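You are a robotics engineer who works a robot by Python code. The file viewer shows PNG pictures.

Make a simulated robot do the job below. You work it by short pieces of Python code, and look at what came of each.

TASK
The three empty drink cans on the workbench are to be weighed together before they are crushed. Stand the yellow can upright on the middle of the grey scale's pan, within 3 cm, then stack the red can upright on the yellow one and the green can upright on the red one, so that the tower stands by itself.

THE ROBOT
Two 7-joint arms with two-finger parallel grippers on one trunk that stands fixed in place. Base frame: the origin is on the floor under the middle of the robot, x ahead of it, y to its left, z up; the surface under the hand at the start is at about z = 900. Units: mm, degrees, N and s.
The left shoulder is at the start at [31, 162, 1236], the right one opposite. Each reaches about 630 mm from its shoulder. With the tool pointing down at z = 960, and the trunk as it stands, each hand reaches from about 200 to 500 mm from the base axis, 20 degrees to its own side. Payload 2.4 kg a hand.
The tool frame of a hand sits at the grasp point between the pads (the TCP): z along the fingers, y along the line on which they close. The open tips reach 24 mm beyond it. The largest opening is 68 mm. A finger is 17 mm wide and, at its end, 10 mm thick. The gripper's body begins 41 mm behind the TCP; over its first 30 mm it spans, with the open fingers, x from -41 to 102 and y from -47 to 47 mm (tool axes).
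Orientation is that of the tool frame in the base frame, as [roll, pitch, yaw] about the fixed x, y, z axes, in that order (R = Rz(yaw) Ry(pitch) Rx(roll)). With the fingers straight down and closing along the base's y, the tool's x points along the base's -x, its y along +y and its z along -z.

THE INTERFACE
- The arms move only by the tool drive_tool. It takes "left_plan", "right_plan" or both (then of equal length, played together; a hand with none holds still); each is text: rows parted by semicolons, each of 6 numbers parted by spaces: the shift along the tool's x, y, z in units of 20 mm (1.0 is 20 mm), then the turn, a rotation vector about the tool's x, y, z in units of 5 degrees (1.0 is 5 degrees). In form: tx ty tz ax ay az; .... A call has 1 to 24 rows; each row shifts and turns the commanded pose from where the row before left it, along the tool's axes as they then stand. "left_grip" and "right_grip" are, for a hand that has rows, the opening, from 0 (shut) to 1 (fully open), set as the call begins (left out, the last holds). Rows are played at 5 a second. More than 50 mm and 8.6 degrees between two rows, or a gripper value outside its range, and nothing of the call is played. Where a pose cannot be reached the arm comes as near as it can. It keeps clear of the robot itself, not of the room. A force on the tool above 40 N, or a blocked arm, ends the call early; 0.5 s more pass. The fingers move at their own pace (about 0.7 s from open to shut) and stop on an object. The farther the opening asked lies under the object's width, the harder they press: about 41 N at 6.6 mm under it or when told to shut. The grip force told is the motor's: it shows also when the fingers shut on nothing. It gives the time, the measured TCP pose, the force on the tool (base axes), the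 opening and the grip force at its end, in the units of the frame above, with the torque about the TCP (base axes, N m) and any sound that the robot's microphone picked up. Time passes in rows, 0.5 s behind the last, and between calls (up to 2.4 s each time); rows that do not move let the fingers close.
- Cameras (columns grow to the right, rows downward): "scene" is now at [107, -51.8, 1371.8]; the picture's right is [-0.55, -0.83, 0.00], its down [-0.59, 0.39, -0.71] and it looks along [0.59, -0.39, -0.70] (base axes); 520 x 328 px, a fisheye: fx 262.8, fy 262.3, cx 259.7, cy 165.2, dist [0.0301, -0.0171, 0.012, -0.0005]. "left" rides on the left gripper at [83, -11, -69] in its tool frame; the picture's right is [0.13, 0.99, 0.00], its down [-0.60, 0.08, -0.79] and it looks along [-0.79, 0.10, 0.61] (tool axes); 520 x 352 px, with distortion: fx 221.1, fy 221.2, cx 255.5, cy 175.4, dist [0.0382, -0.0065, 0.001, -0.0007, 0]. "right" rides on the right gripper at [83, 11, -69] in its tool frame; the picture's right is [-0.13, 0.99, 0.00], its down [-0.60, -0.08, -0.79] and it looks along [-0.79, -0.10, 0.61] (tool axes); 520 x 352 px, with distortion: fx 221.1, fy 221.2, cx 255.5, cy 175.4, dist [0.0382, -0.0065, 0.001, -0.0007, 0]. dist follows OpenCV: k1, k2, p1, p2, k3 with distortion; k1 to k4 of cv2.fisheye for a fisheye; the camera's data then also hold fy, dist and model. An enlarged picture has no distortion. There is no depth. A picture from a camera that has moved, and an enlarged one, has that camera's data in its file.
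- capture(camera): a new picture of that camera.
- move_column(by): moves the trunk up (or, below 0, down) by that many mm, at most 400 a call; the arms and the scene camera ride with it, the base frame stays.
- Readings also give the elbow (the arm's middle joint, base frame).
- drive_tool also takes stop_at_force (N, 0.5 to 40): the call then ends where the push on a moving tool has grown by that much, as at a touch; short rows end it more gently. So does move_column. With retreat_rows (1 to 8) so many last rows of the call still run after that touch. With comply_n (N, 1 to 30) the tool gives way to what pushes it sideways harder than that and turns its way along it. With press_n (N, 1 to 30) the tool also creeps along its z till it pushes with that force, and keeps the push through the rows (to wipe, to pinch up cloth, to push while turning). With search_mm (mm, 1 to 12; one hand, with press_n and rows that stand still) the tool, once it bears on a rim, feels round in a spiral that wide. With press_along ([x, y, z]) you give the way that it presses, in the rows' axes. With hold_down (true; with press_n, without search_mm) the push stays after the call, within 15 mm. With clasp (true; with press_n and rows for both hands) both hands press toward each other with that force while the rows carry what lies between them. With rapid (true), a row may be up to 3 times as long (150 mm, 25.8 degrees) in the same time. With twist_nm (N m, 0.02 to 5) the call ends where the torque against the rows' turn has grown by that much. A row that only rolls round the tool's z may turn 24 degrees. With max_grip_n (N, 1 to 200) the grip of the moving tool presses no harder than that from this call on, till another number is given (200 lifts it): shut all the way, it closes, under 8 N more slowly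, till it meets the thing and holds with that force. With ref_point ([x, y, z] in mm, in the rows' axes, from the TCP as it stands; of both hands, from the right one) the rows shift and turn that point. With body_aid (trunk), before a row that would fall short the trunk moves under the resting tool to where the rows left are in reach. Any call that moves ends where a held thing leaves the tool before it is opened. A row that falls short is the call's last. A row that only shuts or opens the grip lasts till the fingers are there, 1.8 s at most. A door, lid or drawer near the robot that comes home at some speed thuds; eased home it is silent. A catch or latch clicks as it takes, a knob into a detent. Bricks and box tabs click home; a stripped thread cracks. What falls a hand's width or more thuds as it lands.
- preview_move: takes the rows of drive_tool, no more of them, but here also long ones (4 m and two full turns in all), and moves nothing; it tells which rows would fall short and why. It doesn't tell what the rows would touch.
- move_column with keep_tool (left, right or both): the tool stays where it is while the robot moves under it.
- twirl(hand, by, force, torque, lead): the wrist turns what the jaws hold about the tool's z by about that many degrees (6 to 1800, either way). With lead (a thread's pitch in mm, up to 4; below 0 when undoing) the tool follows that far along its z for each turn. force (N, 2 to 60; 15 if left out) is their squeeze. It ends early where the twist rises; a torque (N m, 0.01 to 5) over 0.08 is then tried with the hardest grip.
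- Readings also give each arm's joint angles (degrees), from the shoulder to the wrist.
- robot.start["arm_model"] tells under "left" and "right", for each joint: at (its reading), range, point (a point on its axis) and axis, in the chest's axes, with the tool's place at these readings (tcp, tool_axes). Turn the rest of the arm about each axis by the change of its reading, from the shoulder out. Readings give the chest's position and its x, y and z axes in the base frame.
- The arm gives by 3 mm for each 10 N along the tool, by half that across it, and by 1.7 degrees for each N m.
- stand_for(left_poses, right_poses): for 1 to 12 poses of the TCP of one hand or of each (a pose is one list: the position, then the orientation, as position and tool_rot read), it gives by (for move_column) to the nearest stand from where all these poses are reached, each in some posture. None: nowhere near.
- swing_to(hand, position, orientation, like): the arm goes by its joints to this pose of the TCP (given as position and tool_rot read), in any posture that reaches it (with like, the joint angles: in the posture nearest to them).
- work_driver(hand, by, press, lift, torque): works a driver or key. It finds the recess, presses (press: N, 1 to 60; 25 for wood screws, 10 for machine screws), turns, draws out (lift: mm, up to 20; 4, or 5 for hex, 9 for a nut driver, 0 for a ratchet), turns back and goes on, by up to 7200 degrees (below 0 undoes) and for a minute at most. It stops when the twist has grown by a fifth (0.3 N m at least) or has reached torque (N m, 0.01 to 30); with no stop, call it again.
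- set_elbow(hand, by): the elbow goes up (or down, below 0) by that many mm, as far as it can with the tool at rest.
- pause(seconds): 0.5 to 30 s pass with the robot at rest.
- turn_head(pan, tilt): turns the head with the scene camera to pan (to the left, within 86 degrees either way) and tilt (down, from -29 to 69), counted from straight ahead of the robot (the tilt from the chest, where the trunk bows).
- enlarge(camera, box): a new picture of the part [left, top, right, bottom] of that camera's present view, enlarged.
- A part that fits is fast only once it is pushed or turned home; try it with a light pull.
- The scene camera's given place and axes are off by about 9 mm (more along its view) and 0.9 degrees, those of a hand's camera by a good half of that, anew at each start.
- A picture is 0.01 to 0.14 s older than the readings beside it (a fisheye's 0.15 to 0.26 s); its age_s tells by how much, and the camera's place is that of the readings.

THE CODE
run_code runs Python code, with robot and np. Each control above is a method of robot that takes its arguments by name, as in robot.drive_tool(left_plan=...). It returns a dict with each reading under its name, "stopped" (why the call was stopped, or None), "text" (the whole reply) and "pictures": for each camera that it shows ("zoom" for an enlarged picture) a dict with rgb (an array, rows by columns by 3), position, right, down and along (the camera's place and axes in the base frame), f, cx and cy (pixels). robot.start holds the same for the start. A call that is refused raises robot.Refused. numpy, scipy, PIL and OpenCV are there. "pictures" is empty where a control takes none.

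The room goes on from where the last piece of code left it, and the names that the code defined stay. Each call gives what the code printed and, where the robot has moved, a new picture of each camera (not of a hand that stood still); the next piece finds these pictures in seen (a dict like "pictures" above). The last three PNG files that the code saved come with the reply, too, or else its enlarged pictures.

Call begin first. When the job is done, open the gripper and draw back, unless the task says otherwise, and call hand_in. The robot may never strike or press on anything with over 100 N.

Request:
begin()

```text
The code runs in /workdir/runs/start0.
clock: 0.0
left_position: [324.9, 37.1, 1255.8]
left_tool_rot: [179.9, -0.1, 180.0]
left_contact_force: [-0.5, -0.8, -0.2]
left_ft_torque: [-0.03, 0.0, -0.01]
left_opening: 68.0
left_grip_force: 0.1
left_joint angles: [111.7, 20.6, -70.7, 89.1, -70.8, 115.2, -104.1]
left_elbow: [248.7, 224.2, 1319.8]
right_position: [333.6, -288.8, 1340.0]
right_tool_rot: [179.9, 0.0, 179.8]
right_contact_force: [0.0, 0.1, -0.4]
right_ft_torque: [0.01, 0.02, -0.02]
right_opening: 68.1
right_grip_force: 0.1
right_joint angles: [-19.9, 142.3, 36.3, 62.4, -47.1, 111.0, -171.8]
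right_elbow: [126.3, -296.1, 1412.3]
trunk travel left (down, up): [-450.0, 400.0]
chest position: [16.4, -1.7, 1236.1]
chest axes: [[0.9988, -0.0003, -0.049], [0.0004, 1.0, 0.0013], [0.049, -0.0013, 0.9988]]
head pan, tilt: [-33.4, 44.4]
at 0 s; pictures: scene, right, left
```

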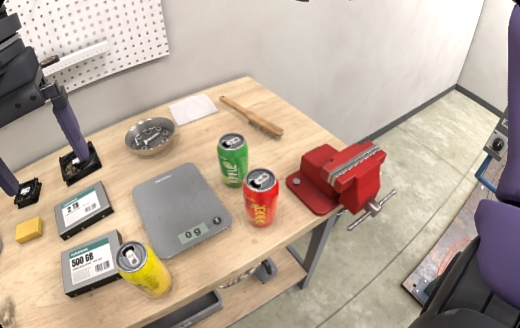

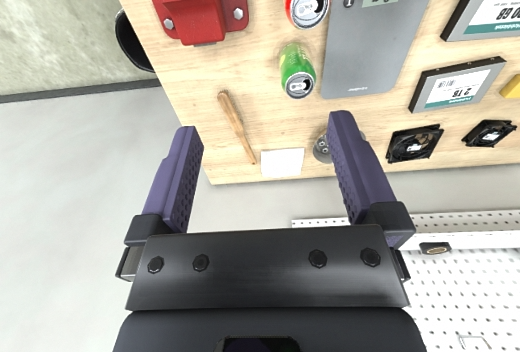

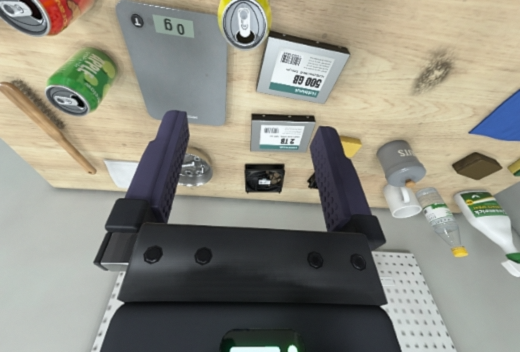

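```python
import cv2
from PIL import Image
s=robot.start
print(s.keys())
for k,v in s['pictures'].items():
    print(k,{a:(b if a!='rgb' else b.shape) for a,b in v.items()})
print(s['arm_model'])
r=robot.enlarge(camera='scene',box=[90,110,310,310])
print(r['text'])
print({a:(b if a!='rgb' else b.shape) for a,b in r['pictures']['zoom'].items()})
```

```text
dict_keys(['stopped', 'text', 'clock', 'left_position', 'left_tool_rot', 'left_contact_force', 'left_ft_torque', 'left_opening', 'left_grip_force', 'left_joint angles', 'left_elbow', 'right_position', 'right_tool_rot', 'right_contact_force', 'right_ft_torque', 'right_opening', 'right_grip_force', 'right_joint angles', 'right_elbow', 'trunk travel left (down, up)', 'chest position', 'chest axes', 'head pan, tilt', 'pictures', 'arm_model'])
scene {'position': array([ 107. ,  -51.8, 1371.8]), 'right': array([-0.5507, -0.8347,  0.0014]), 'down': array([-0.587 ,  0.3862, -0.7116]), 'along': array([ 0.5934, -0.3927, -0.7026]), 'f': 262.8, 'cx': 259.7, 'cy': 165.2, 'fy': 262.3, 'dist': array([ 0.0301, -0.0171,  0.012 , -0.0005]), 'model': 'fisheye', 'age_s': 0.191, 'rgb': (328, 520, 3)}
right {'position': array([ 249.3, -277.8, 1409.2]), 'right': array([1.297e-01, 9.916e-01, 8.000e-04]), 'down': array([ 0.6045, -0.0797,  0.7926]), 'along': array([ 0.786 , -0.1023, -0.6098]), 'f': 221.1, 'cx': 255.5, 'cy': 175.4, 'fy': 221.2, 'dist': array([ 0.0382, -0.0065,  0.001 , -0.0007,  0.    ]), 'model': 'radial', 'age_s': 0.045, 'rgb': (352, 520, 3)}
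left {'position': array([ 241.7,   26.5, 1324.1]), 'right': array([-0.1283,  0.9917,  0.0012]), 'down': array([0.605 , 0.0774, 0.7925]), 'along': array([ 0.7858,  0.1025, -0.61  ]), 'f': 221.1, 'cx': 255.5, 'cy': 175.4, 'fy': 221.2, 'dist': array([ 0.0382, -0.0065,  0.001 , -0.0007,  0.    ]), 'model': 'radial', 'age_s': 0.026, 'rgb': (352, 520, 3)}
{'left': {'at': [111.72, 20.6, -70.71, 89.09, -70.8, 115.16, -104.12], 'range': [[-66.0, 170.0], [-23.0, 147.0], [-147.0, 147.0], [2.0, 144.0], [-164.0, 164.0], [-115.0, 115.0], [-172.0, 172.0]], 'point': [[14.5, 102.7, 0.0], [14.5, 163.8, -0.1], [76.8, 189.1, 25.1], [227.0, 224.9, 95.0], [263.6, 172.5, 134.8], [293.4, 40.8, 200.5], [296.2, 40.7, 145.6]], 'axis': [[-0.0001, -1.0, 0.0013], [-0.3743, 0.0012, 0.9273], [-0.8681, -0.3522, -0.3499], [0.461, -0.3103, -0.8314], [-0.198, 0.8773, -0.4373], [0.9685, 0.2438, 0.0506], [-0.0524, 0.0013, 0.9986]], 'slides': [False, False, False, False, False, False, False], 'tcp': [302.1, 40.6, 34.7], 'tool_axes': [[-0.9986, 0.0001, -0.0525], [0.0002, 1.0, -0.0013], [0.0524, -0.0013, -0.9986]]}, 'right': {'at': [-19.9, 142.29, 36.29, 62.44, -47.05, 110.98, -171.85], 'range': [[-66.0, 170.0], [-23.0, 147.0], [-147.0, 147.0], [2.0, 144.0], [-164.0, 164.0], [-115.0, 115.0], [-172.0, 172.0]], 'point': [[14.5, -99.5, 0.3], [14.5, -160.7, 0.4], [33.6, -204.5, 53.9], [101.2, -294.5, 180.6], [160.5, -305.0, 225.8], [296.3, -285.1, 286.8], [299.2, -285.2, 231.9]], 'axis': [[-0.0001, -1.0, 0.0013], [-0.9418, 0.0005, 0.3361], [0.2659, -0.6108, 0.7458], [-0.3916, 0.6385, 0.6625], [0.9039, 0.1326, 0.4066], [-0.1411, 0.99, -0.0092], [0.0533, -0.0017, -0.9986]], 'slides': [False, False, False, False, False, False, False], 'tcp': [305.1, -285.4, 121.1], 'tool_axes': [[-0.9986, 0.0005, -0.0533], [0.0006, 1.0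, -0.0016], [0.0533, -0.0017, -0.9986]]}}
1.88 times; it has an f, cx and cy of its own
{'position': array([ 107. ,  -51.8, 1371.8]), 'right': array([-0.5507, -0.8347,  0.0014]), 'down': array([-0.587 ,  0.3862, -0.7116]), 'along': array([ 0.5934, -0.3927, -0.7026]), 'f': 492.9, 'cx': 414.1, 'cy': 143.4, 'age_s': 0.191, 'rgb': (520, 520, 3)}
at 0 s; pictures: 002_zoom.png
```

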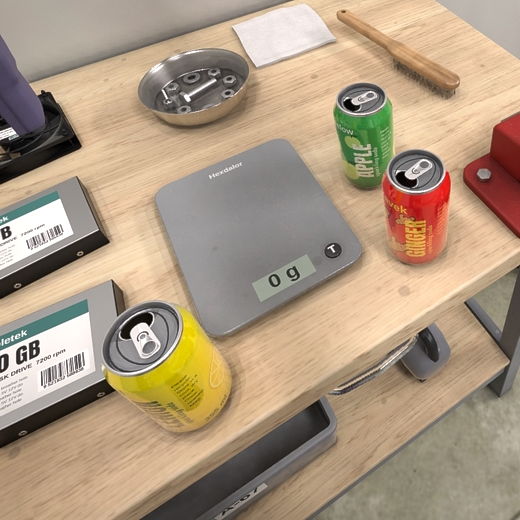

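```python
from scipy.spatial.transform import Rotation as Rot
def ray(p,u,v):
    if 'dist' in p and p.get('model')=='fisheye':
        K=np.array([[p['f'],0,p['cx']],[0,p['fy'],p['cy']],[0,0,1.]])
        x,y=cv2.fisheye.undistortPoints(np.array([[[u,v]]],float),K,np.array(p['dist'],float))[0,0]
    elif 'dist' in p:
        K=np.array([[p['f'],0,p['cx']],[0,p['fy'],p['cy']],[0,0,1.]])
        x,y=cv2.undistortPoints(np.array([[[u,v]]],float),K,np.array(p['dist'],float))[0,0]
    else:
        x,y=(u-p['cx'])/p['f'],(v-p['cy'])/p['f']
    d=x*p['right']+y*p['down']+p['along']
    return np.array(p['position'],float),d/np.linalg.norm(d)
def atz(p,u,v,z):
    o,d=ray(p,u,v); return o+d*(z-o[2])/d[2]
def proj(p,P):
    P=np.atleast_2d(np.array(P,float))-p['position']
    c=np.stack([P@p['right'],P@p['down'],P@p['along']],1)
    if 'dist' in p:
        K=np.array([[p['f'],0,p['cx']],[0,p['fy'],p['cy']],[0,0,1.]])
        if p.get('model')=='fisheye':
            return cv2.fisheye.projectPoints(c[None],np.zeros(3),np.zeros(3),K,np.array(p['dist'],float))[0].reshape(-1,2)
        return cv2.projectPoints(c,np.zeros(3),np.zeros(3),K,np.array(p['dist'],float))[0].reshape(-1,2)
    return np.stack([p['f']*c[:,0]/c[:,2]+p['cx'],p['f']*c[:,1]/c[:,2]+p['cy']],1)
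def tri(*rs):
    A=np.zeros((3,3));b=np.zeros(3)
    for o,d in rs:
        M=np.eye(3)-np.outer(d,d);A+=M;b+=M@o
    P=np.linalg.solve(A,b)
    return P,[round(float(np.linalg.norm(np.cross(P-o,d))),1) for o,d in rs]
def save(p,name):
    Image.fromarray(p['rgb'] if isinstance(p,dict) else p).save(name)
z0=r['pictures']['zoom']
zr=robot.enlarge(camera='right',box=[250,0,450,130])['pictures']['zoom']
zl=robot.enlarge(camera='left',box=[0,0,290,140])['pictures']['zoom']
```

```text
at 0 s; pictures: 003_zoom.png, 004_zoom.png
```

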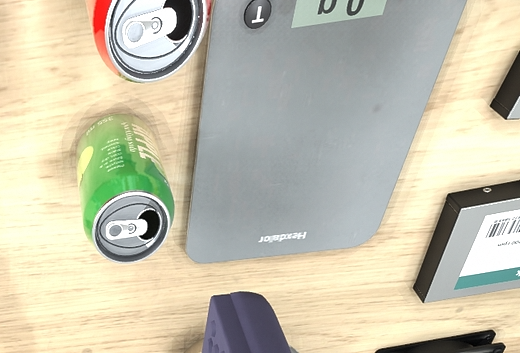

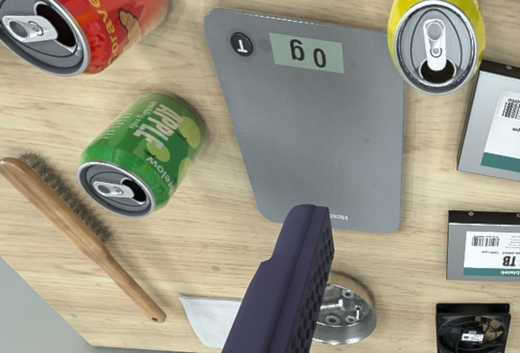

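```python
g,e=tri(ray(z0,361,99),ray(zr,130,227),ray(zl,115,188));print('green',g,e)
rd,e=tri(ray(z0,416,171),ray(zr,154,30),ray(zl,35,31));print('red',rd,e)
y,e=tri(ray(z0,143,337),ray(zl,436,46));print('yellow',y,e)
T,e=tri(ray(z0,333,250),ray(zr,257,13),ray(zl,241,45));print('T',T,e)
H,e=tri(ray(z0,225,170),ray(zr,283,238));print('logo',H,e)
for nm,p,pts,z in [('g',z0,[(336,100),(387,98)],g[2]),('r',z0,[(387,172),(445,170)],rd[2]),('g',zr,[(93,230),(168,224)],g[2]),('y',zl,[(396,45),(476,47)],y[2])]:
    a,b=[atz(p,*q,z) for q in pts];print(nm,np.linalg.norm(a-b))
for q in [(152,192),(284,134),(367,256),(211,340)]:
    print(atz(z0,*q,T[2]))
for q in [(200,6),(404,30),(402,232),(262,222)]:
    print(atz(zl,*q,T[2]))
```

```text
green [ 477.82793243 -227.75144706 1031.91337342] [3.9, 1.4, 4.8]
red [ 364.13141046 -219.15670875 1030.39672759] [4.5, 3.1, 3.2]
yellow [ 341.80517295   26.13683386 1024.16921696] [1.0, 1.0]
T [ 393.44146774 -135.97312066  932.55326298] [4.0, 3.1, 2.9]
logo [564.94912834 -81.4346726  934.7084782 ] [1.8, 1.8]
g 54.906935607014624
r 54.17892141997176
g 51.25758024194612
y 50.87535437084159
[577.39324452  -1.12855633 932.55326298]
[ 584.82713323 -166.32528805  932.55326298]
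[ 366.86771739 -165.87067284  932.55326298]
[367.8682708   -4.9472798  932.55326298]
[ 368.07963614 -157.39791268  932.55326298]
[3.63683068e+02 4.35929780e-01 9.32553263e+02]
[571.9812811    4.05607887 932.55326298]
[ 577.97786061 -160.02671961  932.55326298]
at 0 s; pictures: none, as the robot has not moved
```

```python
def RM(rpy): return Rot.from_euler('xyz',rpy,degrees=True).as_matrix()
def RPY(R): return Rot.from_matrix(R).as_euler('xyz',degrees=True)
Rdown=RM([180,0,180])
def Rt(yaw,tilt):
    # tool leans: fingers point down and outward (along heading yaw) by tilt degrees from vertical
    return Rot.from_euler('z',yaw,degrees=True).as_matrix()@Rot.from_euler('y',-tilt,degrees=True).as_matrix()@Rdown
print(Rt(0,30).round(2))
for tilt in [0,15,30,45,60,90]:
    for nm,P in [('y',[342,26,1040]),('r',[364,-219,1040]),('g',[478,-228,1040]),('s1',[480,-82,1065]),('s2',[480,-82,1190]),('s3',[480,-82,1320])]:
        try:
            o=robot.stand_for(right_poses=[list(P)+list(RPY(Rt(10,tilt)))])
            print(tilt,nm,o['text'][:150])
        except Exception as e: print(tilt,nm,e)
za=robot.enlarge(camera='scene',box=[205,120,295,235])['pictures']['zoom']
zb=robot.enlarge(camera='scene',box=[105,225,185,305])['pictures']['zoom']
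```

```text
[[-0.87  0.    0.5 ]
 [ 0.    1.    0.  ]
 [-0.5   0.   -0.87]]
0 y by: 100.0
0 r by: 0.0
0 g by: None
0 s1 by: None
0 s2 by: None
0 s3 by: None
15 y by: 0.0
15 r by: 0.0
15 g by: -100.0
15 s1 by: 0.0
15 s2 by: 100.0
15 s3 by: 200.0
30 y by: 0.0
30 r by: 0.0
30 g by: -100.0
30 s1 by: 0.0
30 s2 by: 100.0
30 s3 by: 200.0
45 y by: 0.0
45 r by: 0.0
45 g by: 0.0
45 s1 by: 0.0
45 s2 by: 0.0
45 s3 by: 100.0
60 y by: 0.0
60 r by: 0.0
60 g by: 0.0
60 s1 by: 0.0
60 s2 by: 0.0
60 s3 by: 0.0
solution.py:74: UserWarning: Gimbal lock detected. Setting third angle to zero since it is not possible to uniquely determine all angles.
90 y by: 0.0
90 r by: 0.0
90 g by: 0.0
90 s1 by: 0.0
90 s2 by: 0.0
90 s3 by: 0.0
at 0 s; pictures: scene, 041_zoom.png, 042_zoom.png
```

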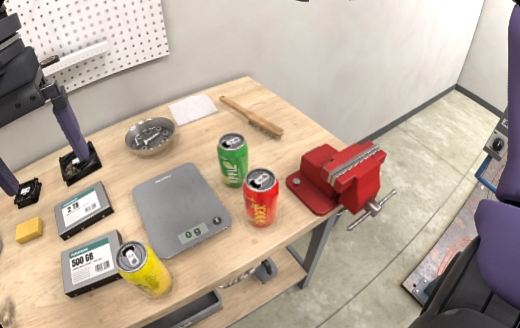

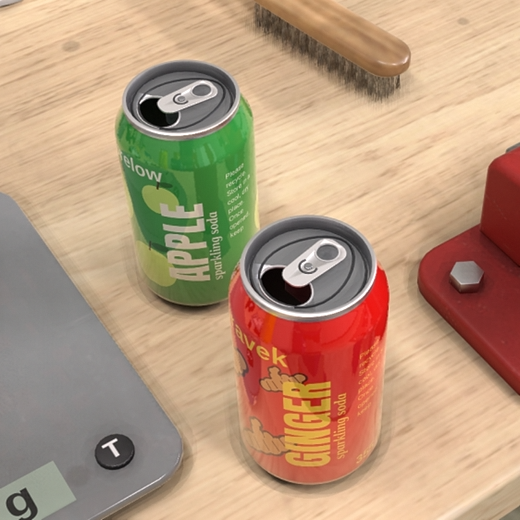

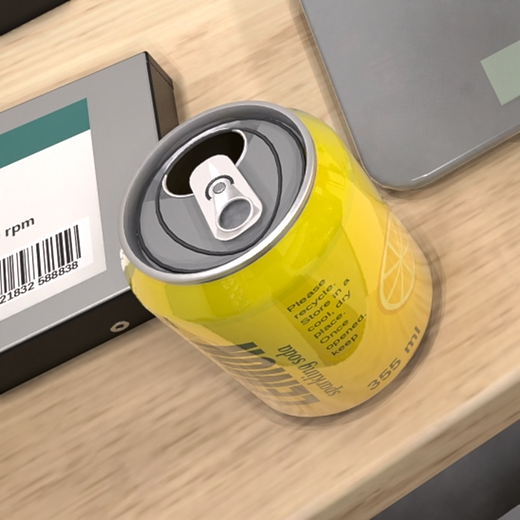

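```python
import warnings
warnings.filterwarnings('ignore')
ST=dict(robot.start)
def upd(o):
    for k,v in o.items():
        if k!='pictures': ST[k]=v
    return o
def pose(h): return np.array(ST[h+'_position'],float),RM(ST[h+'_tool_rot'])
def rows(p0,R0,p1,R1,mm=25,deg=6,n=None,ease=False):
    p1=np.array(p1,float)
    rv=Rot.from_matrix(R0.T@R1).as_rotvec()
    if n is None: n=int(max(1,np.ceil(np.linalg.norm(p1-p0)/mm),np.ceil(np.degrees(np.linalg.norm(rv))/deg)))
    out=[];p,R=p0,R0
    for i in range(1,n+1):
        a=i/n
        if ease: a=0.5-0.5*np.cos(np.pi*a)
        q=p0+(p1-p0)*a;Q=R0@Rot.from_rotvec(rv*a).as_matrix()
        out.append(list(R.T@(q-p)/20)+list(np.degrees(Rot.from_matrix(R.T@Q).as_rotvec())/5))
        p,R=q,Q
    return out
def txt(rs): return '; '.join(' '.join('%.4f'%x for x in r) for r in rs)
def show(h):
    print(h,'p',ST[h+'_position'],'rot',ST[h+'_tool_rot'],'F',ST[h+'_contact_force'],'open',ST[h+'_opening'],ST[h+'_grip_force'],'q',ST[h+'_joint angles'],'elb',ST[h+'_elbow'],'stop',ST['stopped'])
def prev(h,P,R=None,**k):
    p0,R0=pose(h)
    if R is None:R=R0
    rs=rows(p0,R0,P,R,**k)
    if len(rs)>24: rs=rows(p0,R0,P,R,n=24)
    o=robot.preview_move(**{h+'_plan':txt(rs)});print(o['text']);return o
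def move(h,P,R=None,mm=25,deg=6,n=None,ease=False,quiet=False,**kw):
    p0,R0=pose(h)
    if R is None:R=R0
    rs=rows(p0,R0,P,R,mm,deg,n,ease)
    while rs:
        o=upd(robot.drive_tool(**{h+'_plan':txt(rs[:24])},**kw));rs=rs[24:]
        if o['stopped']:break
    p,Q=pose(h)
    if not quiet:
        show(h);print('  err',(p-P).round(1),np.degrees(Rot.from_matrix(Q@R.T).as_rotvec()).round(2))
        if 'sound' in o['text'] or 'short' in o['text']: print(o['text'])
    return o
prev('right',[360,-220,1230],Rt(10,15))
prev('left',[330,130,1230],Rt(-10,15))
```

```text
every row is in reach
every row is in reach
at 0 s; pictures: scene
```

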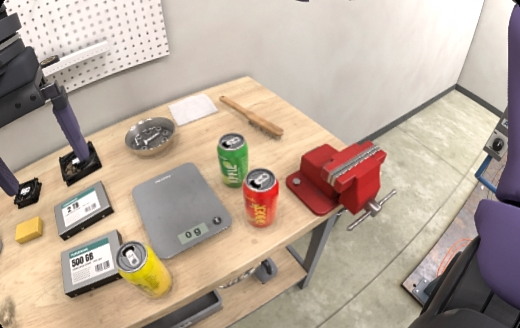

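```python
sift=cv2.SIFT_create(nfeatures=1500,contrastThreshold=0.03)
VIEWS=[]
def feats(cam):
    full=robot.capture(camera=cam)['pictures'][cam]
    Hh,W=full['rgb'].shape[:2]
    xs,ds=[],[]
    for i in range(3):
        for j in range(2):
            box=[int(W*i/3),int(Hh*j/2),int(W*(i+1)/3),int(Hh*(j+1)/2)]
            z=robot.enlarge(camera=cam,box=box)['pictures']['zoom']
            k,d=sift.detectAndCompute(cv2.cvtColor(z['rgb'],cv2.COLOR_RGB2GRAY),None)
            if d is None: continue
            uv=np.array([a.pt for a in k])
            assert np.allclose(z['along'],full['along'],atol=2e-3)
            xs.append((uv-[z['cx'],z['cy']])/z['f']);ds.append(d)
    v=dict(cam=cam,x=np.vstack(xs),d=np.vstack(ds),pos=np.array(full['position']),R=np.stack([full['right'],full['down'],full['along']],1),full=full)
    if cam!='scene': v['tcp']=pose(cam)
    VIEWS.append(v);print(len(VIEWS)-1,cam,len(v['x']));return v
for c in ['scene','left','right']: feats(c)
move('right',[330,-230,1240],Rt(10,0));feats('right')
move('left',[330,130,1230],Rt(-25,0));feats('left')
```

```text
0 scene 3032
1 left 2605
2 right 2098
right p [327.6, -229.1, 1240.3] rot [180.0, 0.0, -170.1] F [0.2, -1.3, 0.1] open 68.1 0.0 q [-22.0, 133.6, 38.9, 97.0, -50.8, 90.6, -158.7] elb [120.8, -325.1, 1388.0] stop None
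  err [-2.4  0.9  0.3] [ 0.   0.  -0.1]
3 right 2017
left p [328.7, 132.3, 1228.3] rot [179.9, 0.2, 155.0] F [-0.6, 0.8, -0.1] open 68.0 0.0 q [119.1, 42.9, -87.1, 101.1, -66.5, 106.0, -142.8] elb [201.4, 305.7, 1323.9] stop None
  err [-1.3  2.3 -1.7] [ 0.01 -0.22  0.  ]
4 left 2675
at 4 s; pictures: scene, right, left, 081_zoom.png, 082_zoom.png, 083_zoom.png
```

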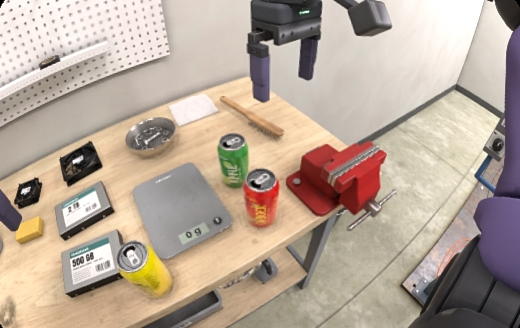

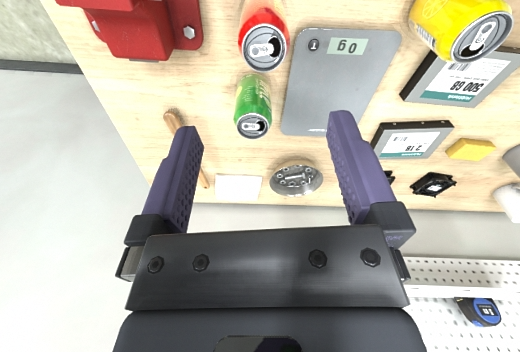

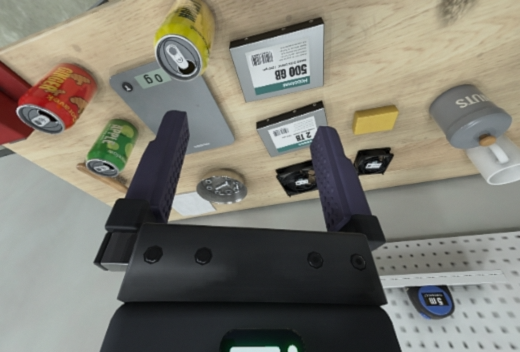

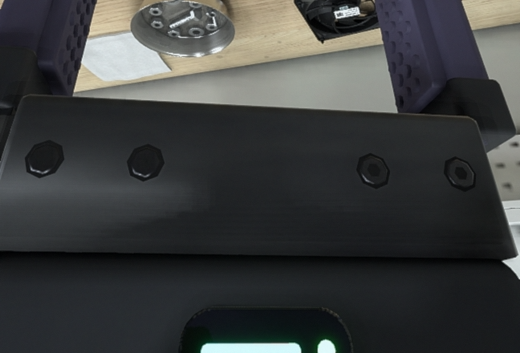

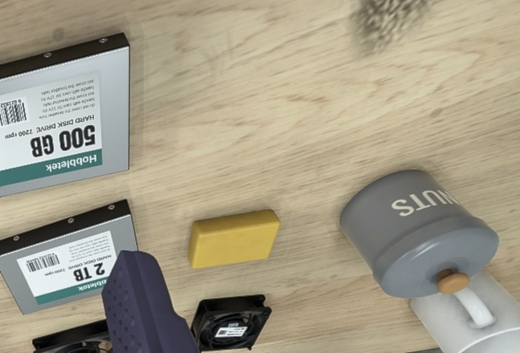

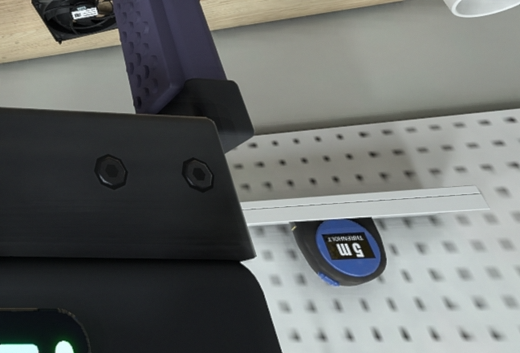

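```python
def Rg(yaw,tilt,side=0):
    return Rot.from_euler('z',yaw,degrees=True).as_matrix()@Rot.from_euler('x',side,degrees=True).as_matrix()@Rot.from_euler('y',-tilt,degrees=True).as_matrix()@Rdown
def ok(h,P,R):
    p0,R0=pose(h);rs=rows(p0,R0,P,R,mm=40,deg=8)
    t=robot.preview_move(**{h+'_plan':txt(rs)})['text']
    if 'every row is in reach' not in t: print('NO',P,t);return False
    return True
for P,R in [([330,-200,1170],Rg(40,-5)),([320,-130,1170],Rg(15,-15)),([330,-100,1180],Rg(0,0,-20)),([330,-230,1180],Rg(20,0,25)),([360,-220,1150],Rg(10,15)),([330,-260,1250],Rg(35,0))]:
    if ok('right',P,R):
        move('right',P,R);upd(robot.pause(seconds=0.5));feats('right')
```

```text
right p [329.7, -200.4, 1171.1] rot [-179.7, -5.1, -139.7] F [-0.4, -1.1, 0.1] open 68.1 0.0 q [-52.1, 126.9, 67.9, 105.4, -68.2, 96.3, -171.7] elb [170.4, -337.6, 1322.1] stop None
  err [-0.3 -0.4  1.1] [-0.29 -0.12  0.33]
5 right 1847
right p [318.3, -129.6, 1168.8] rot [179.6, -14.8, -164.9] F [0.3, -0.4, -0.3] open 68.1 0.1 q [-51.1, 144.1, 62.5, 98.7, -52.7, 93.5, -141.7] elb [204.6, -284.2, 1349.2] stop None
  err [-1.7  0.4 -1.2] [ 0.43 -0.09 -0.  ]
6 right 1664
NO [330, -100, 1180] right hand would fall short: row 3, 4 (row 3: joint 1, 2 at its end (1 is at the shoulder); short by 7.0 mm and 5.0 degrees; another posture of the arm reaches the last pose; with body_aid the robot looks for a place from which the rows are in reach)
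right p [328.5, -232.2, 1179.4] rot [155.0, 0.0, -160.2] F [-0.2, -0.2, -0.2] open 68.1 0.2 q [-53.8, 115.4, 67.3, 92.0, -51.0, 94.3, -171.8] elb [137.0, -367.5, 1296.5] stop None
  err [-1.5 -2.2 -0.6] [-0.  -0.  -0.2]
7 right 2315
right p [360.8, -216.9, 1150.3] rot [179.6, 15.4, -170.1] F [0.2, -0.4, -0.1] open 68.1 0.1 q [-48.0, 117.3, 59.4, 112.9, -81.2, 75.6, -143.6] elb [138.4, -365.1, 1310.0] stop None
  err [0.8 3.1 0.3] [ 0.45 -0.33  0.  ]
8 right 2021
NO [330, -260, 1250] right hand would fall short: row 4 (row 4: the arm would meet the robot's body; short by 22.0 mm and 6.0 degrees; another posture of the arm reaches the last pose; with body_aid the robot looks for a place from which the rows are in reach)
at 13 s; pictures: scene, right, 123_zoom.png, 124_zoom.png, 125_zoom.png
```

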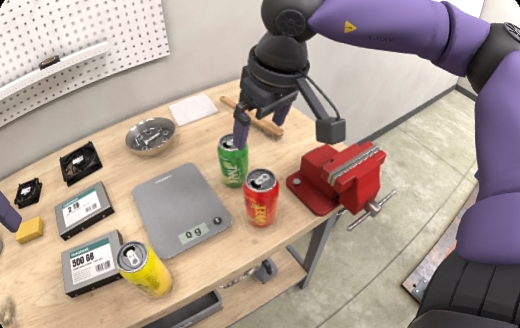

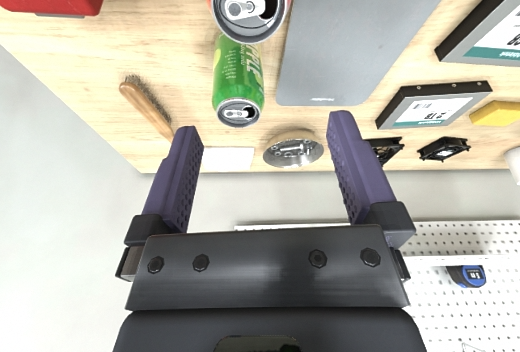

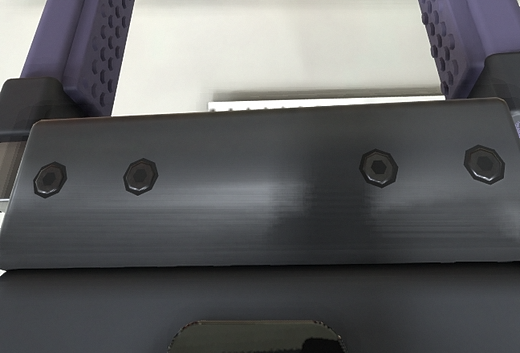

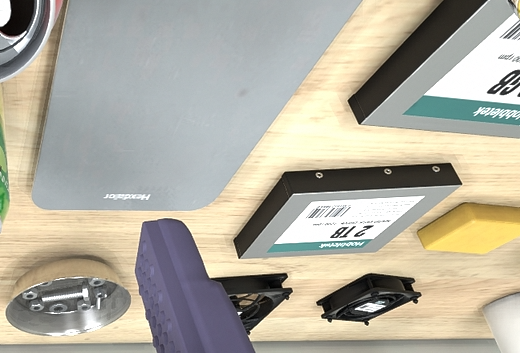

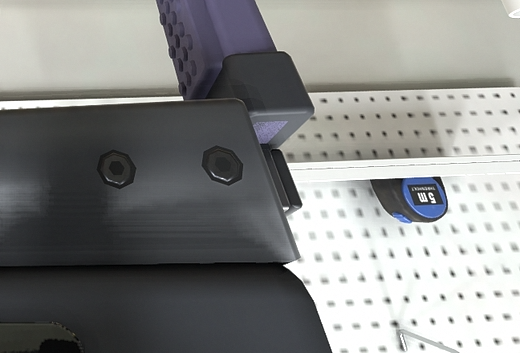

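```python
for i,v in enumerate(VIEWS):
    if 'tcp' in v:
        p,R=v['tcp'];print(i,v['cam'],(R.T@(v['pos']-p)).round(2),np.degrees(Rot.from_matrix(R.T@v['R']).as_rotvec()).round(2))
bf=cv2.BFMatcher()
def matchpair(a,b):
    m=bf.knnMatch(a['d'],b['d'],k=2)
    m=[x for x,y in m if x.distance<0.8*y.distance]
    if not m: return []
    ia=np.array([x.queryIdx for x in m]);ib=np.array([x.trainIdx for x in m])
    da=np.c_[a['x'][ia],np.ones(len(ia))]@a['R'].T;db=np.c_[b['x'][ib],np.ones(len(ib))]@b['R'].T
    da/=np.linalg.norm(da,axis=1)[:,None];db/=np.linalg.norm(db,axis=1)[:,None]
    out=[]
    for k in range(len(ia)):
        if abs(da[k]@db[k])>0.9995: continue
        P,e=tri((a['pos'],da[k]),(b['pos'],db[k]))
        if max(e)<8 and 860<P[2]<1060 and 250<P[0]<800 and min(np.linalg.norm(P-a['pos']),np.linalg.norm(P-b['pos']))>170 and (P-a['pos'])@da[k]>0: out.append((ia[k],ib[k],P))
    return out
M={}
def matchall():
    for i in range(len(VIEWS)):
        for j in range(i+1,len(VIEWS)):
            if (i,j) not in M: M[i,j]=matchpair(VIEWS[i],VIEWS[j])
matchall()
print({k:len(v) for k,v in M.items()})
```

```text
1 left [ 83.32 -10.48 -68.17] [-42.81 -37.68  76.33]
2 right [ 84.34  10.83 -69.18] [-38.86 -44.2   89.65]
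3 right [ 83.96  11.   -69.8 ] [-38.84 -44.28  89.81]
4 left [ 83.05 -11.03 -68.91] [-42.81 -37.47  76.2 ]
5 right [ 84.    10.29 -67.86] [-38.96 -44.22  89.99]
6 right [ 84.88  10.72 -68.74] [-39.08 -44.2   89.81]
7 right [ 82.19  11.28 -69.66] [-38.98 -44.31  89.77]
8 right [ 83.45  10.23 -68.17] [-38.98 -44.2   89.82]
{(0, 1): 71, (0, 2): 19, (0, 3): 41, (0, 4): 31, (0, 5): 37, (0, 6): 68, (0, 7): 31, (0, 8): 32, (1, 2): 35, (1, 3): 55, (1, 4): 291, (1, 5): 32, (1, 6): 114, (1, 7): 36, (1, 8): 23, (2, 3): 130, (2, 4): 8, (2, 5): 68, (2, 6): 50, (2, 7): 51, (2, 8): 83, (3, 4): 14, (3, 5): 139, (3, 6): 100, (3, 7): 136, (3, 8): 118, (4, 5): 19, (4, 6): 59, (4, 7): 25, (4, 8): 12, (5, 6): 73, (5, 7): 168, (5, 8): 70, (6, 7): 75, (6, 8): 31, (7, 8): 79}
at 13 s; pictures: none, as the robot has not moved
```

```python
from scipy.optimize import least_squares
CAMS=['scene','left','right']
def corr(v,c,dv=None):
    R=v['R']@Rot.from_rotvec(np.radians(c[3:6])).as_matrix();p=v['pos']+v['R']@c[:3]
    if dv is not None:
        p=p+dv[:3];R=Rot.from_rotvec(np.radians(dv[3:])).as_matrix()@R
    return p,R
def solveBA(perview=None):
    keys=[k for k in M if len(M[k])>=8]
    D={k:(np.c_[VIEWS[k[0]]['x'][[m[0] for m in M[k]]],np.ones(len(M[k]))],np.c_[VIEWS[k[1]]['x'][[m[1] for m in M[k]]],np.ones(len(M[k]))]) for k in keys}
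    n=len(VIEWS)
    def res(x,raw=False):
        PR=[corr(v,x[6*CAMS.index(v['cam']):][:6],x[18+6*i:24+6*i] if perview else None) for i,v in enumerate(VIEWS)]
        out=[]
        for k in keys:
            (pa,Ra),(pb,Rb)=PR[k[0]],PR[k[1]]
            da=D[k][0]@Ra.T;db=D[k][1]@Rb.T
            da/=np.linalg.norm(da,axis=1)[:,None];db/=np.linalg.norm(db,axis=1)[:,None]
            t=(pb-pa)/np.linalg.norm(pb-pa)
            na=np.cross(t,da);nb=np.cross(t,db)
            out.append(np.sum(na*db,1)/np.sqrt((na**2).sum(1)+(nb**2).sum(1))*700)
        if raw: return dict(zip(keys,out))
        o=np.concatenate(out)/0.5
        o=np.sign(o)*np.sqrt(np.log1p(o**2/2)*2)
        pri=[x[:18]/np.array([6,6,9,.7,.7,.7]+[4,4,5,.45,.45,.45]*2)]
        if perview: pri.append(x[18:]/np.tile([perview[0]]*3+[perview[1]]*3,n))
        return np.concatenate([o]+pri)
    x0=np.zeros(18+(6*n if perview else 0))
    s=least_squares(res,x0)
    r=res(s.x,True);allr=np.concatenate(list(r.values()))
    print('med',np.median(abs(allr)),'cost',s.cost)
    sd=np.sqrt(np.diag(np.linalg.inv(s.jac.T@s.jac)))
    for i,c in enumerate(CAMS): print(c,s.x[6*i:6*i+6].round(2),sd[6*i:6*i+6].round(2))
    if perview: print(s.x[18:].reshape(-1,6).round(2))
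    return s.x
x1=solveBA();x2=solveBA((0.5,0.1))
```

```text
med 0.41329608257145756 cost 1923.6869179291004
scene [-5.84 -0.36  9.62 -0.57 -0.05  1.15] [0.39 0.41 0.3  0.03 0.04 0.02]
left [ 0.03  4.11  2.24 -0.46  0.2   0.31] [0.31 0.32 0.2  0.03 0.03 0.02]
right [-3.48  4.12  4.5   0.19 -0.17 -0.06] [0.11 0.14 0.09 0.02 0.01 0.01]
med 0.2255694811065972 cost 1596.0172461015486
scene [-5.27  1.45  8.71 -0.41 -0.03  1.  ] [1.12 1.09 1.23 0.15 0.16 0.15]
left [ 0.15  1.99  1.02 -0.54  0.17  0.11] [1.02 1.13 1.05 0.13 0.14 0.12]
right [-3.03  3.43  3.24  0.18 -0.16 -0.27] [0.78 0.86 0.88 0.11 0.12 0.11]
[[ 0.03  0.02 -0.03  0.02 -0.   -0.01]
 [ 0.15  0.31 -0.4   0.01 -0.01  0.03]
 [-0.17  0.02  0.38 -0.01 -0.04 -0.  ]
 [ 0.67  0.22 -0.47  0.   -0.01 -0.  ]
 [-0.24 -0.22  0.41 -0.   -0.02 -0.02]
 [-0.55 -0.18  0.31  0.04 -0.    0.04]
 [ 0.17  0.04  0.13 -0.01  0.06 -0.04]
 [-0.13 -0.01 -0.5  -0.03  0.05  0.01]
 [ 0.06 -0.21  0.16 -0.04 -0.03  0.  ]]
at 13 s; pictures: none, as the robot has not moved
```

```python
CAL={c:x2[6*i:6*i+6] for i,c in enumerate(CAMS)}
def cal(p,cam):
    q=dict(p);R=np.stack([p['right'],p['down'],p['along']],1)
    U,_,Vt=np.linalg.svd(R);R=U@Vt
    pos,R=corr(dict(pos=np.array(p['position'],float),R=R),CAL[cam])
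    q.update(position=pos,right=R[:,0],down=R[:,1],along=R[:,2]);return q
def cap(cam): return cal(robot.capture(camera=cam)['pictures'][cam],cam)
def zoom(cam,box): return cal(robot.enlarge(camera=cam,box=[int(round(b)) for b in box])['pictures']['zoom'],cam)
def zoomat(cam,P,half,full=None):
    f=full or cap(cam);u,v=proj(f,P)[0];Hh,W=f['rgb'].shape[:2]
    u=np.clip(u,half,W-half);v=np.clip(v,half,Hh-half)
    return zoom(cam,[u-half,v-half,u+half,v+half])
def draw(p,polys,name=None,sc=2,col=(255,0,255)):
    im=cv2.resize(p['rgb'],None,fx=sc,fy=sc,interpolation=cv2.INTER_CUBIC).copy()
    for P in polys:
        uv=(proj(p,P)+0.5)*sc-0.5
        cv2.polylines(im,[np.round(uv*16).astype(np.int32)],False,col,1,cv2.LINE_AA,4)
    if name: save(im,name)
    return im
def circ(c,r,n=72):
    a=np.linspace(0,2*np.pi,n+1);return np.array(c)+np.c_[r*np.cos(a),r*np.sin(a),0*a]
z0c=cal(z0,'scene');zrc=cal(zr,'right');zlc=cal(zl,'left');zac=cal(za,'scene');zbc=cal(zb,'scene')
g,e=tri(ray(z0c,361,99),ray(zrc,130,227),ray(zlc,115,188));print('green',g,e)
rd,e=tri(ray(z0c,416,171),ray(zrc,154,30),ray(zlc,35,31));print('red',rd,e)
y,e=tri(ray(z0c,143,337),ray(zlc,436,46));print('yellow',y,e)
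T,e=tri(ray(z0c,333,250),ray(zrc,257,13),ray(zlc,241,45));print('T',T,e)
# table height
Ps=[]
for (i,j),ms in M.items():
    a,b=VIEWS[i],VIEWS[j];pa,Ra=corr(a,CAL[a['cam']]);pb,Rb=corr(b,CAL[b['cam']])
    for ia,ib,_ in ms:
        da=Ra@np.r_[a['x'][ia],1];db=Rb@np.r_[b['x'][ib],1];da/=np.linalg.norm(da);db/=np.linalg.norm(db)
        if da@db<0.97:
            P,e=tri((pa,da),(pb,db))
            if max(e)<0.6:Ps.append(P)
Ps=np.array(Ps);h,b=np.histogram(Ps[:,2],np.arange(890,945,1));print([(int(x),int(n)) for x,n in zip(b,h) if n>2])
for h in ['right','left']:
    p,R=pose(h);z=zoom(h,[130,80,410,260])
    polys=[]
    for sgn in [-1,1]:
        polys.append([p+R@np.array(q) for q in [(8.5,sgn*34,-20),(8.5,sgn*34,24),(-8.5,sgn*34,24),(-8.5,sgn*34,-20)]])
        polys.append([p+R@np.array(q) for q in [(8.5,sgn*34,24),(8.5,sgn*44,24),(8.5,sgn*44,10)]])
    draw(z,polys,'f_%s.png'%h)
draw(zac,[circ(g,27),circ(rd,27),circ(g-[0,0,15],33),circ(rd-[0,0,15],33),circ(g-[0,0,115],33),circ(rd-[0,0,115],33)],'a.png')
```

```text
green [ 487.83365868 -230.74501911 1021.84780966] [1.3, 0.6, 1.1]
red [ 371.41111911 -221.28289872 1020.44311192] [1.3, 0.9, 0.8]
yellow [ 347.02501366   28.39385783 1023.65862281] [0.6, 0.6]
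T [ 402.17456748 -136.26116301  920.36672352] [0.2, 0.2, 0.4]
[(898, 9), (899, 14), (900, 52), (901, 34), (902, 17), (903, 6), (904, 6), (905, 4), (907, 4), (909, 4), (910, 5), (914, 6), (915, 7), (916, 9), (917, 27), (918, 25), (919, 26), (920, 17), (921, 16), (922, 19), (923, 29), (924, 74), (925, 32), (926, 52), (927, 64), (928, 28), (929, 8), (931, 5), (932, 4), (933, 4), (934, 3), (935, 6), (936, 11), (937, 10)]
at 13 s; pictures: f_right.png, f_left.png, a.png
```

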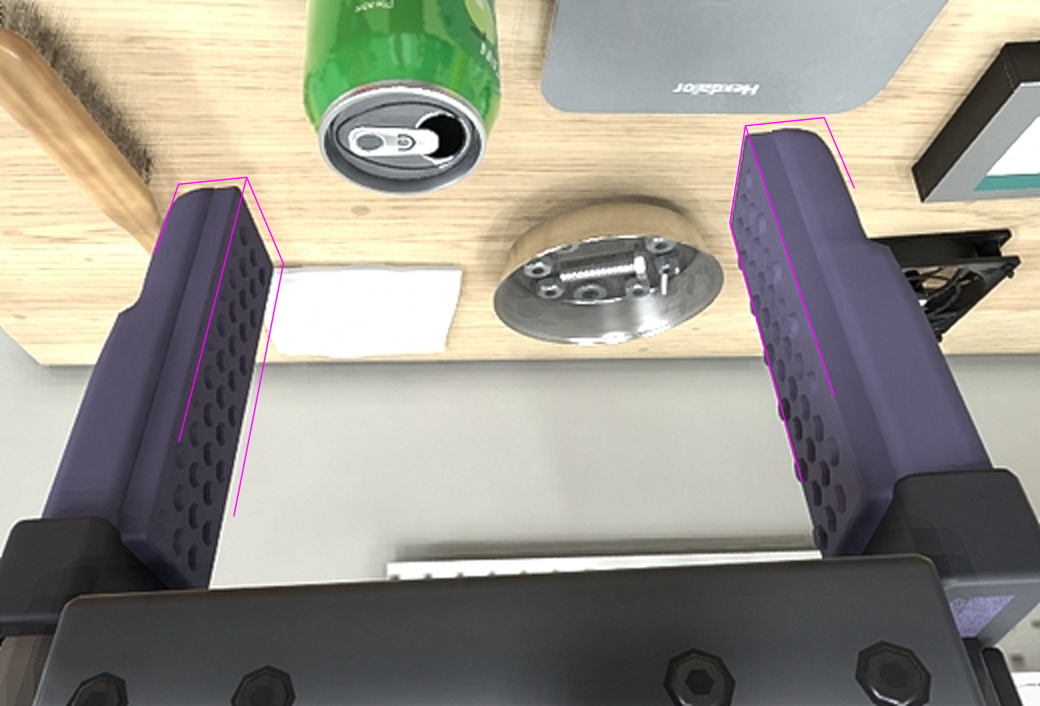

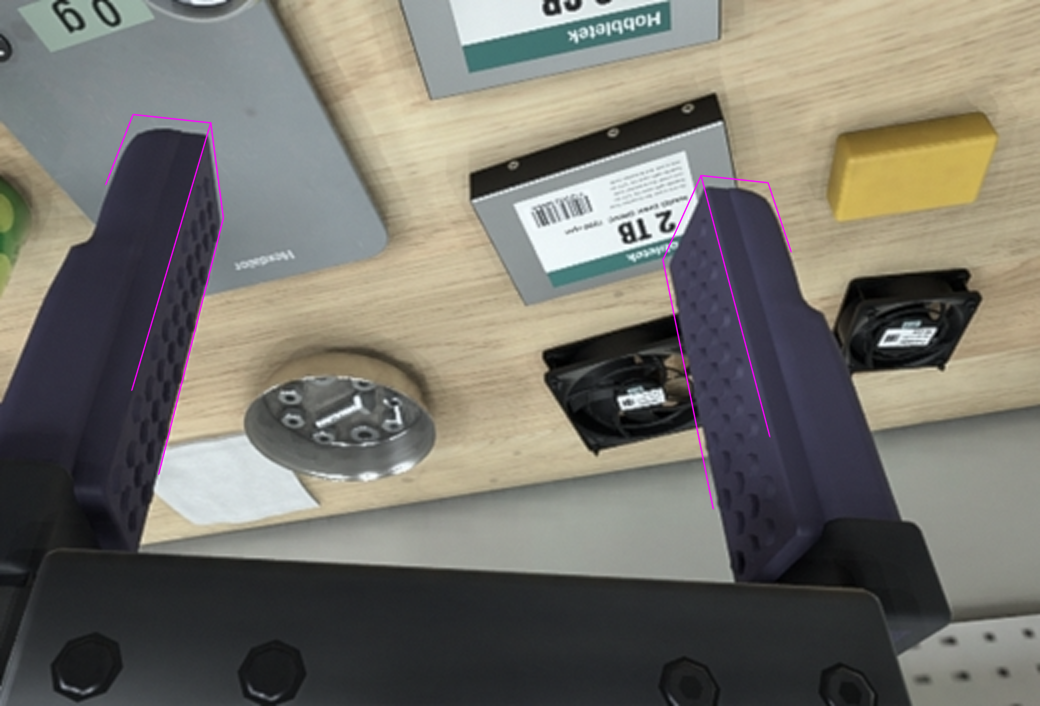

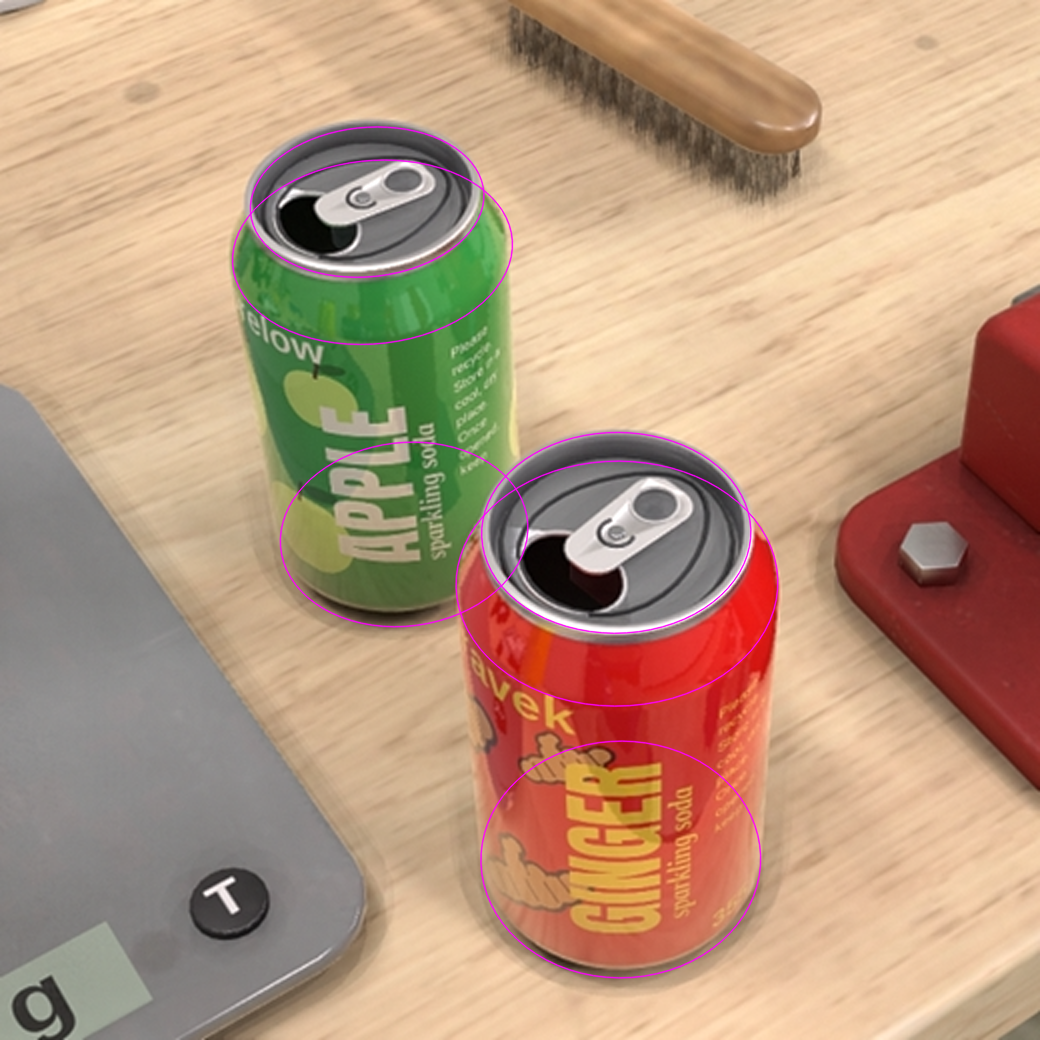

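```python
for q in [(152,192),(284,134),(367,256),(211,340)]: print(atz(z0c,*q,918).round(1))
for q in [(200,6),(404,30),(402,232),(262,222)]: print(atz(zlc,*q,918).round(1))
for q in [(272,34),(342,40),(343,73),(277,66)]: print('disp',atz(zlc,*q,918).round(1))
for yaw in [10,25,40]:
  for tilt in [15,20,30]:
    print(yaw,tilt,ok('right',[340,25,1100],Rt(yaw,tilt)),ok('right',[340,25,1040],Rt(yaw,tilt)),ok('right',[475,-82,1058],Rt(yaw,tilt)),ok('right',[475,-82,1100],Rt(yaw,tilt)))
```

```text
der); short by 7.0 mm and 0.0 degrees; another posture of the arm reaches the last pose; with body_aid the robot looks for a place from which the rows are in reach)
10 20 False False False False
NO [340, 25, 1100] right hand would fall short: row 6, 7 (row 6: joint 1, 2 at its end (1 is at the shoulder); short by 37.0 mm and 2.0 degrees; another posture of the arm reaches the last pose; with body_aid the robot looks for a place from which the rows are in reach)
NO [340, 25, 1040] right hand would fall short: row 5, 6, 7 (row 5: joint 1, 2 at its end (1 is at the shoulder); short by 14.0 mm and 1.0 degrees; another posture of the arm reaches the last pose; with body_aid the robot looks for a place from which the rows are in reach)
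NO [475, -82, 1058] right hand would fall short: row 5 (row 5: joint 1, 2 at its end (1 is at the shoulder); short by 42.0 mm and 3.0 degrees; another posture of the arm reaches the last pose; with body_aid the robot looks for a place from which the rows are in reach)
NO [475, -82, 1100] right hand would fall short: row 5 (row 5: joint 1, 2 at its end (1 is at the shoulder); short by 27.0 mm and 2.0 degrees; another posture of the arm reaches the last pose; with body_aid the robot looks for a place from which the rows are in reach)
10 30 False False False False
NO [340, 25, 1100] right hand would fall short: row 5, 6, 7 (row 5: joint 1, 2 at its end (1 is at the shoulder); short by 6.0 mm and 0.0 degrees; another posture of the arm reaches the last pose; with body_aid the robot looks for a place from which the rows are in reach)
NO [340, 25, 1040] right hand would fall short: row 5, 6, 7 (row 5: joint 1, 2 at its end (1 is at the shoulder); short by 17.0 mm and 1.0 degrees; another posture of the arm reaches the last pose; with body_aid the robot looks for a place from which the rows are in reach)
NO [475, -82, 1058] right hand would fall short: row 4, 5 (row 4: joint 1, 2 at its end (1 is at the shoulder); short by 19.0 mm and 1.0 degrees; another posture of the arm reaches the last pose; with body_aid the robot looks for a place from which the rows are in reach)
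NO [475, -82, 1100] right hand would fall short: row 4, 5 (row 4: joint 1, 2 at its end (1 is at the shoulder); short by 12.0 mm and 1.0 degrees; another posture of the arm reaches the last pose; with body_aid the robot looks for a place from which the rows are in reach)
25 15 False False False False
NO [340, 25, 1100] right hand would fall short: row 6, 7 (row 6: joint 1, 2 at its end (1 is at the shoulder); short by 35.0 mm and 2.0 degrees; another posture of the arm reaches the last pose; with body_aid the robot looks for a place from which the rows are in reach)
NO [340, 25, 1040] right hand would fall short: row 5, 6, 7 (row 5: joint 1, 2 at its end (1 is at the shoulder); short by 11.0 mm and 1.0 degrees; another posture of the arm reaches the last pose; with body_aid the robot looks for a place from which the rows are in reach)
NO [475, -82, 1058] right hand would fall short: row 4, 5 (row 4: joint 1, 2 at its end (1 is at the shoulder); short by 10.0 mm and 1.0 degrees; another posture of the arm reaches the last pose; with body_aid the robot looks for a place from which the rows are in reach)
NO [475, -82, 1100] right hand would fall short: row 5 (row 5: joint 1, 2 at its end (1 is at the shoulder); short by 40.0 mm and 3.0 degrees; another posture of the arm reaches the last pose; with body_aid the robot looks for a place from which the rows are in reach)
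25 20 False False False False
NO [340, 25, 1100] right hand would fall short: row 6, 7 (row 6: joint 1, 2 at its end (1 is at the shoulder); short by 23.0 mm and 2.0 degrees; another posture of the arm reaches the last pose; with body_aid the robot looks for a place from which the rows are in reach)
NO [340, 25, 1040] right hand would fall short: row 6, 7 (row 6: joint 1, 2 at its end (1 is at the shoulder); short by 40.0 mm and 3.0 degrees; another posture of the arm reaches the last pose; with body_aid the robot looks for a place from which the rows are in reach)
NO [475, -82, 1058] right hand would fall short: row 5 (row 5: joint 1, 2 at its end (1 is at the shoulder); short by 32.0 mm and 3.0 degrees; another posture of the arm reaches the last pose; with body_aid the robot looks for a place from which the rows are in reach)
NO [475, -82, 1100] right hand would fall short: row 5 (row 5: joint 1, 2 at its end (1 is at the shoulder); short by 17.0 mm and 2.0 degrees; another posture of the arm reaches the last pose; with body_aid the robot looks for a place from which the rows are in reach)
25 30 False False False False
NO [340, 25, 1100] right hand would fall short: row 6, 7 (row 6: joint 1, 2 at its end (1 is at the shoulder); short by 35.0 mm and 4.0 degrees; another posture of the arm reaches the last pose; with body_aid the robot looks for a place from which the rows are in reach)
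NO [340, 25, 1040] right hand would fall short: row 5, 6, 7 (row 5: joint 1, 2 at its end (1 is at the shoulder); short by 11.0 mm and 1.0 degrees; another posture of the arm reaches the last pose; with body_aid the robot looks for a place from which the rows are in reach)
NO [475, -82, 1058] right hand would fall short: row 4, 5 (row 4: joint 1, 2 at its end (1 is at the shoulder); short by 17.0 mm and 2.0 degrees; another posture of the arm reaches the last pose; with body_aid the robot looks for a place from which the rows are in reach)
NO [475, -82, 1100] right hand would fall short: row 4, 5 (row 4: joint 1, 2 at its end (1 is at the shoulder); short by 10.0 mm and 1.0 degrees; another posture of the arm reaches the last pose; with body_aid the robot looks for a place from which the rows are in reach)
40 15 False False False False
NO [340, 25, 1100] right hand would fall short: row 6, 7 (row 6: joint 1, 2 at its end (1 is at the shoulder); short by 26.0 mm and 3.0 degrees; another posture of the arm reaches the last pose; with body_aid the robot looks for a place from which the rows are in reach)
NO [340, 25, 1040] right hand would fall short: row 5, 6, 7 (row 5: joint 1, 2 at its end (1 is at the shoulder); short by 3.0 mm and 0.0 degrees; another posture of the arm reaches the last pose; with body_aid the robot looks for a place from which the rows are in reach)
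NO [475, -82, 1058] right hand would fall short: row 4, 5 (row 4: joint 1, 2 at its end (1 is at the shoulder); short by 8.0 mm and 1.0 degrees; another posture of the arm reaches the last pose; with body_aid the robot looks for a place from which the rows are in reach)
NO [475, -82, 1100] right hand would fall short: row 5 (row 5: joint 1, 2 at its end (1 is at the shoulder); short by 38.0 mm and 6.0 degrees; another posture of the arm reaches the last pose; with body_aid the robot looks for a place from which the rows are in reach)
40 20 False False False False
NO [340, 25, 1100] right hand would fall short: row 6, 7 (row 6: joint 1, 2 at its end (1 is at the shoulder); short by 8.0 mm and 1.0 degrees; another posture of the arm reaches the last pose; with body_aid the robot looks for a place from which the rows are in reach)
NO [340, 25, 1040] right hand would fall short: row 6, 7 (row 6: joint 1, 2 at its end (1 is at the shoulder); short by 27.0 mm and 3.0 degrees; another posture of the arm reaches the last pose; with body_aid the robot looks for a place from which the rows are in reach)
NO [475, -82, 1058] right hand would fall short: row 5 (row 5: joint 1, 2 at its end (1 is at the shoulder); short by 29.0 mm and 5.0 degrees; another posture of the arm reaches the last pose; with body_aid the robot looks for a place from which the rows are in reach)
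NO [475, -82, 1100] right hand would fall short: row 5 (row 5: joint 1, 2, 7 at its end (1 is at the shoulder); short by 14.0 mm and 2.0 degrees; another posture of the arm reaches the last pose; with body_aid the robot looks for a place from which the rows are in reach)
40 30 False False False False
at 13 s; pictures: scene
```

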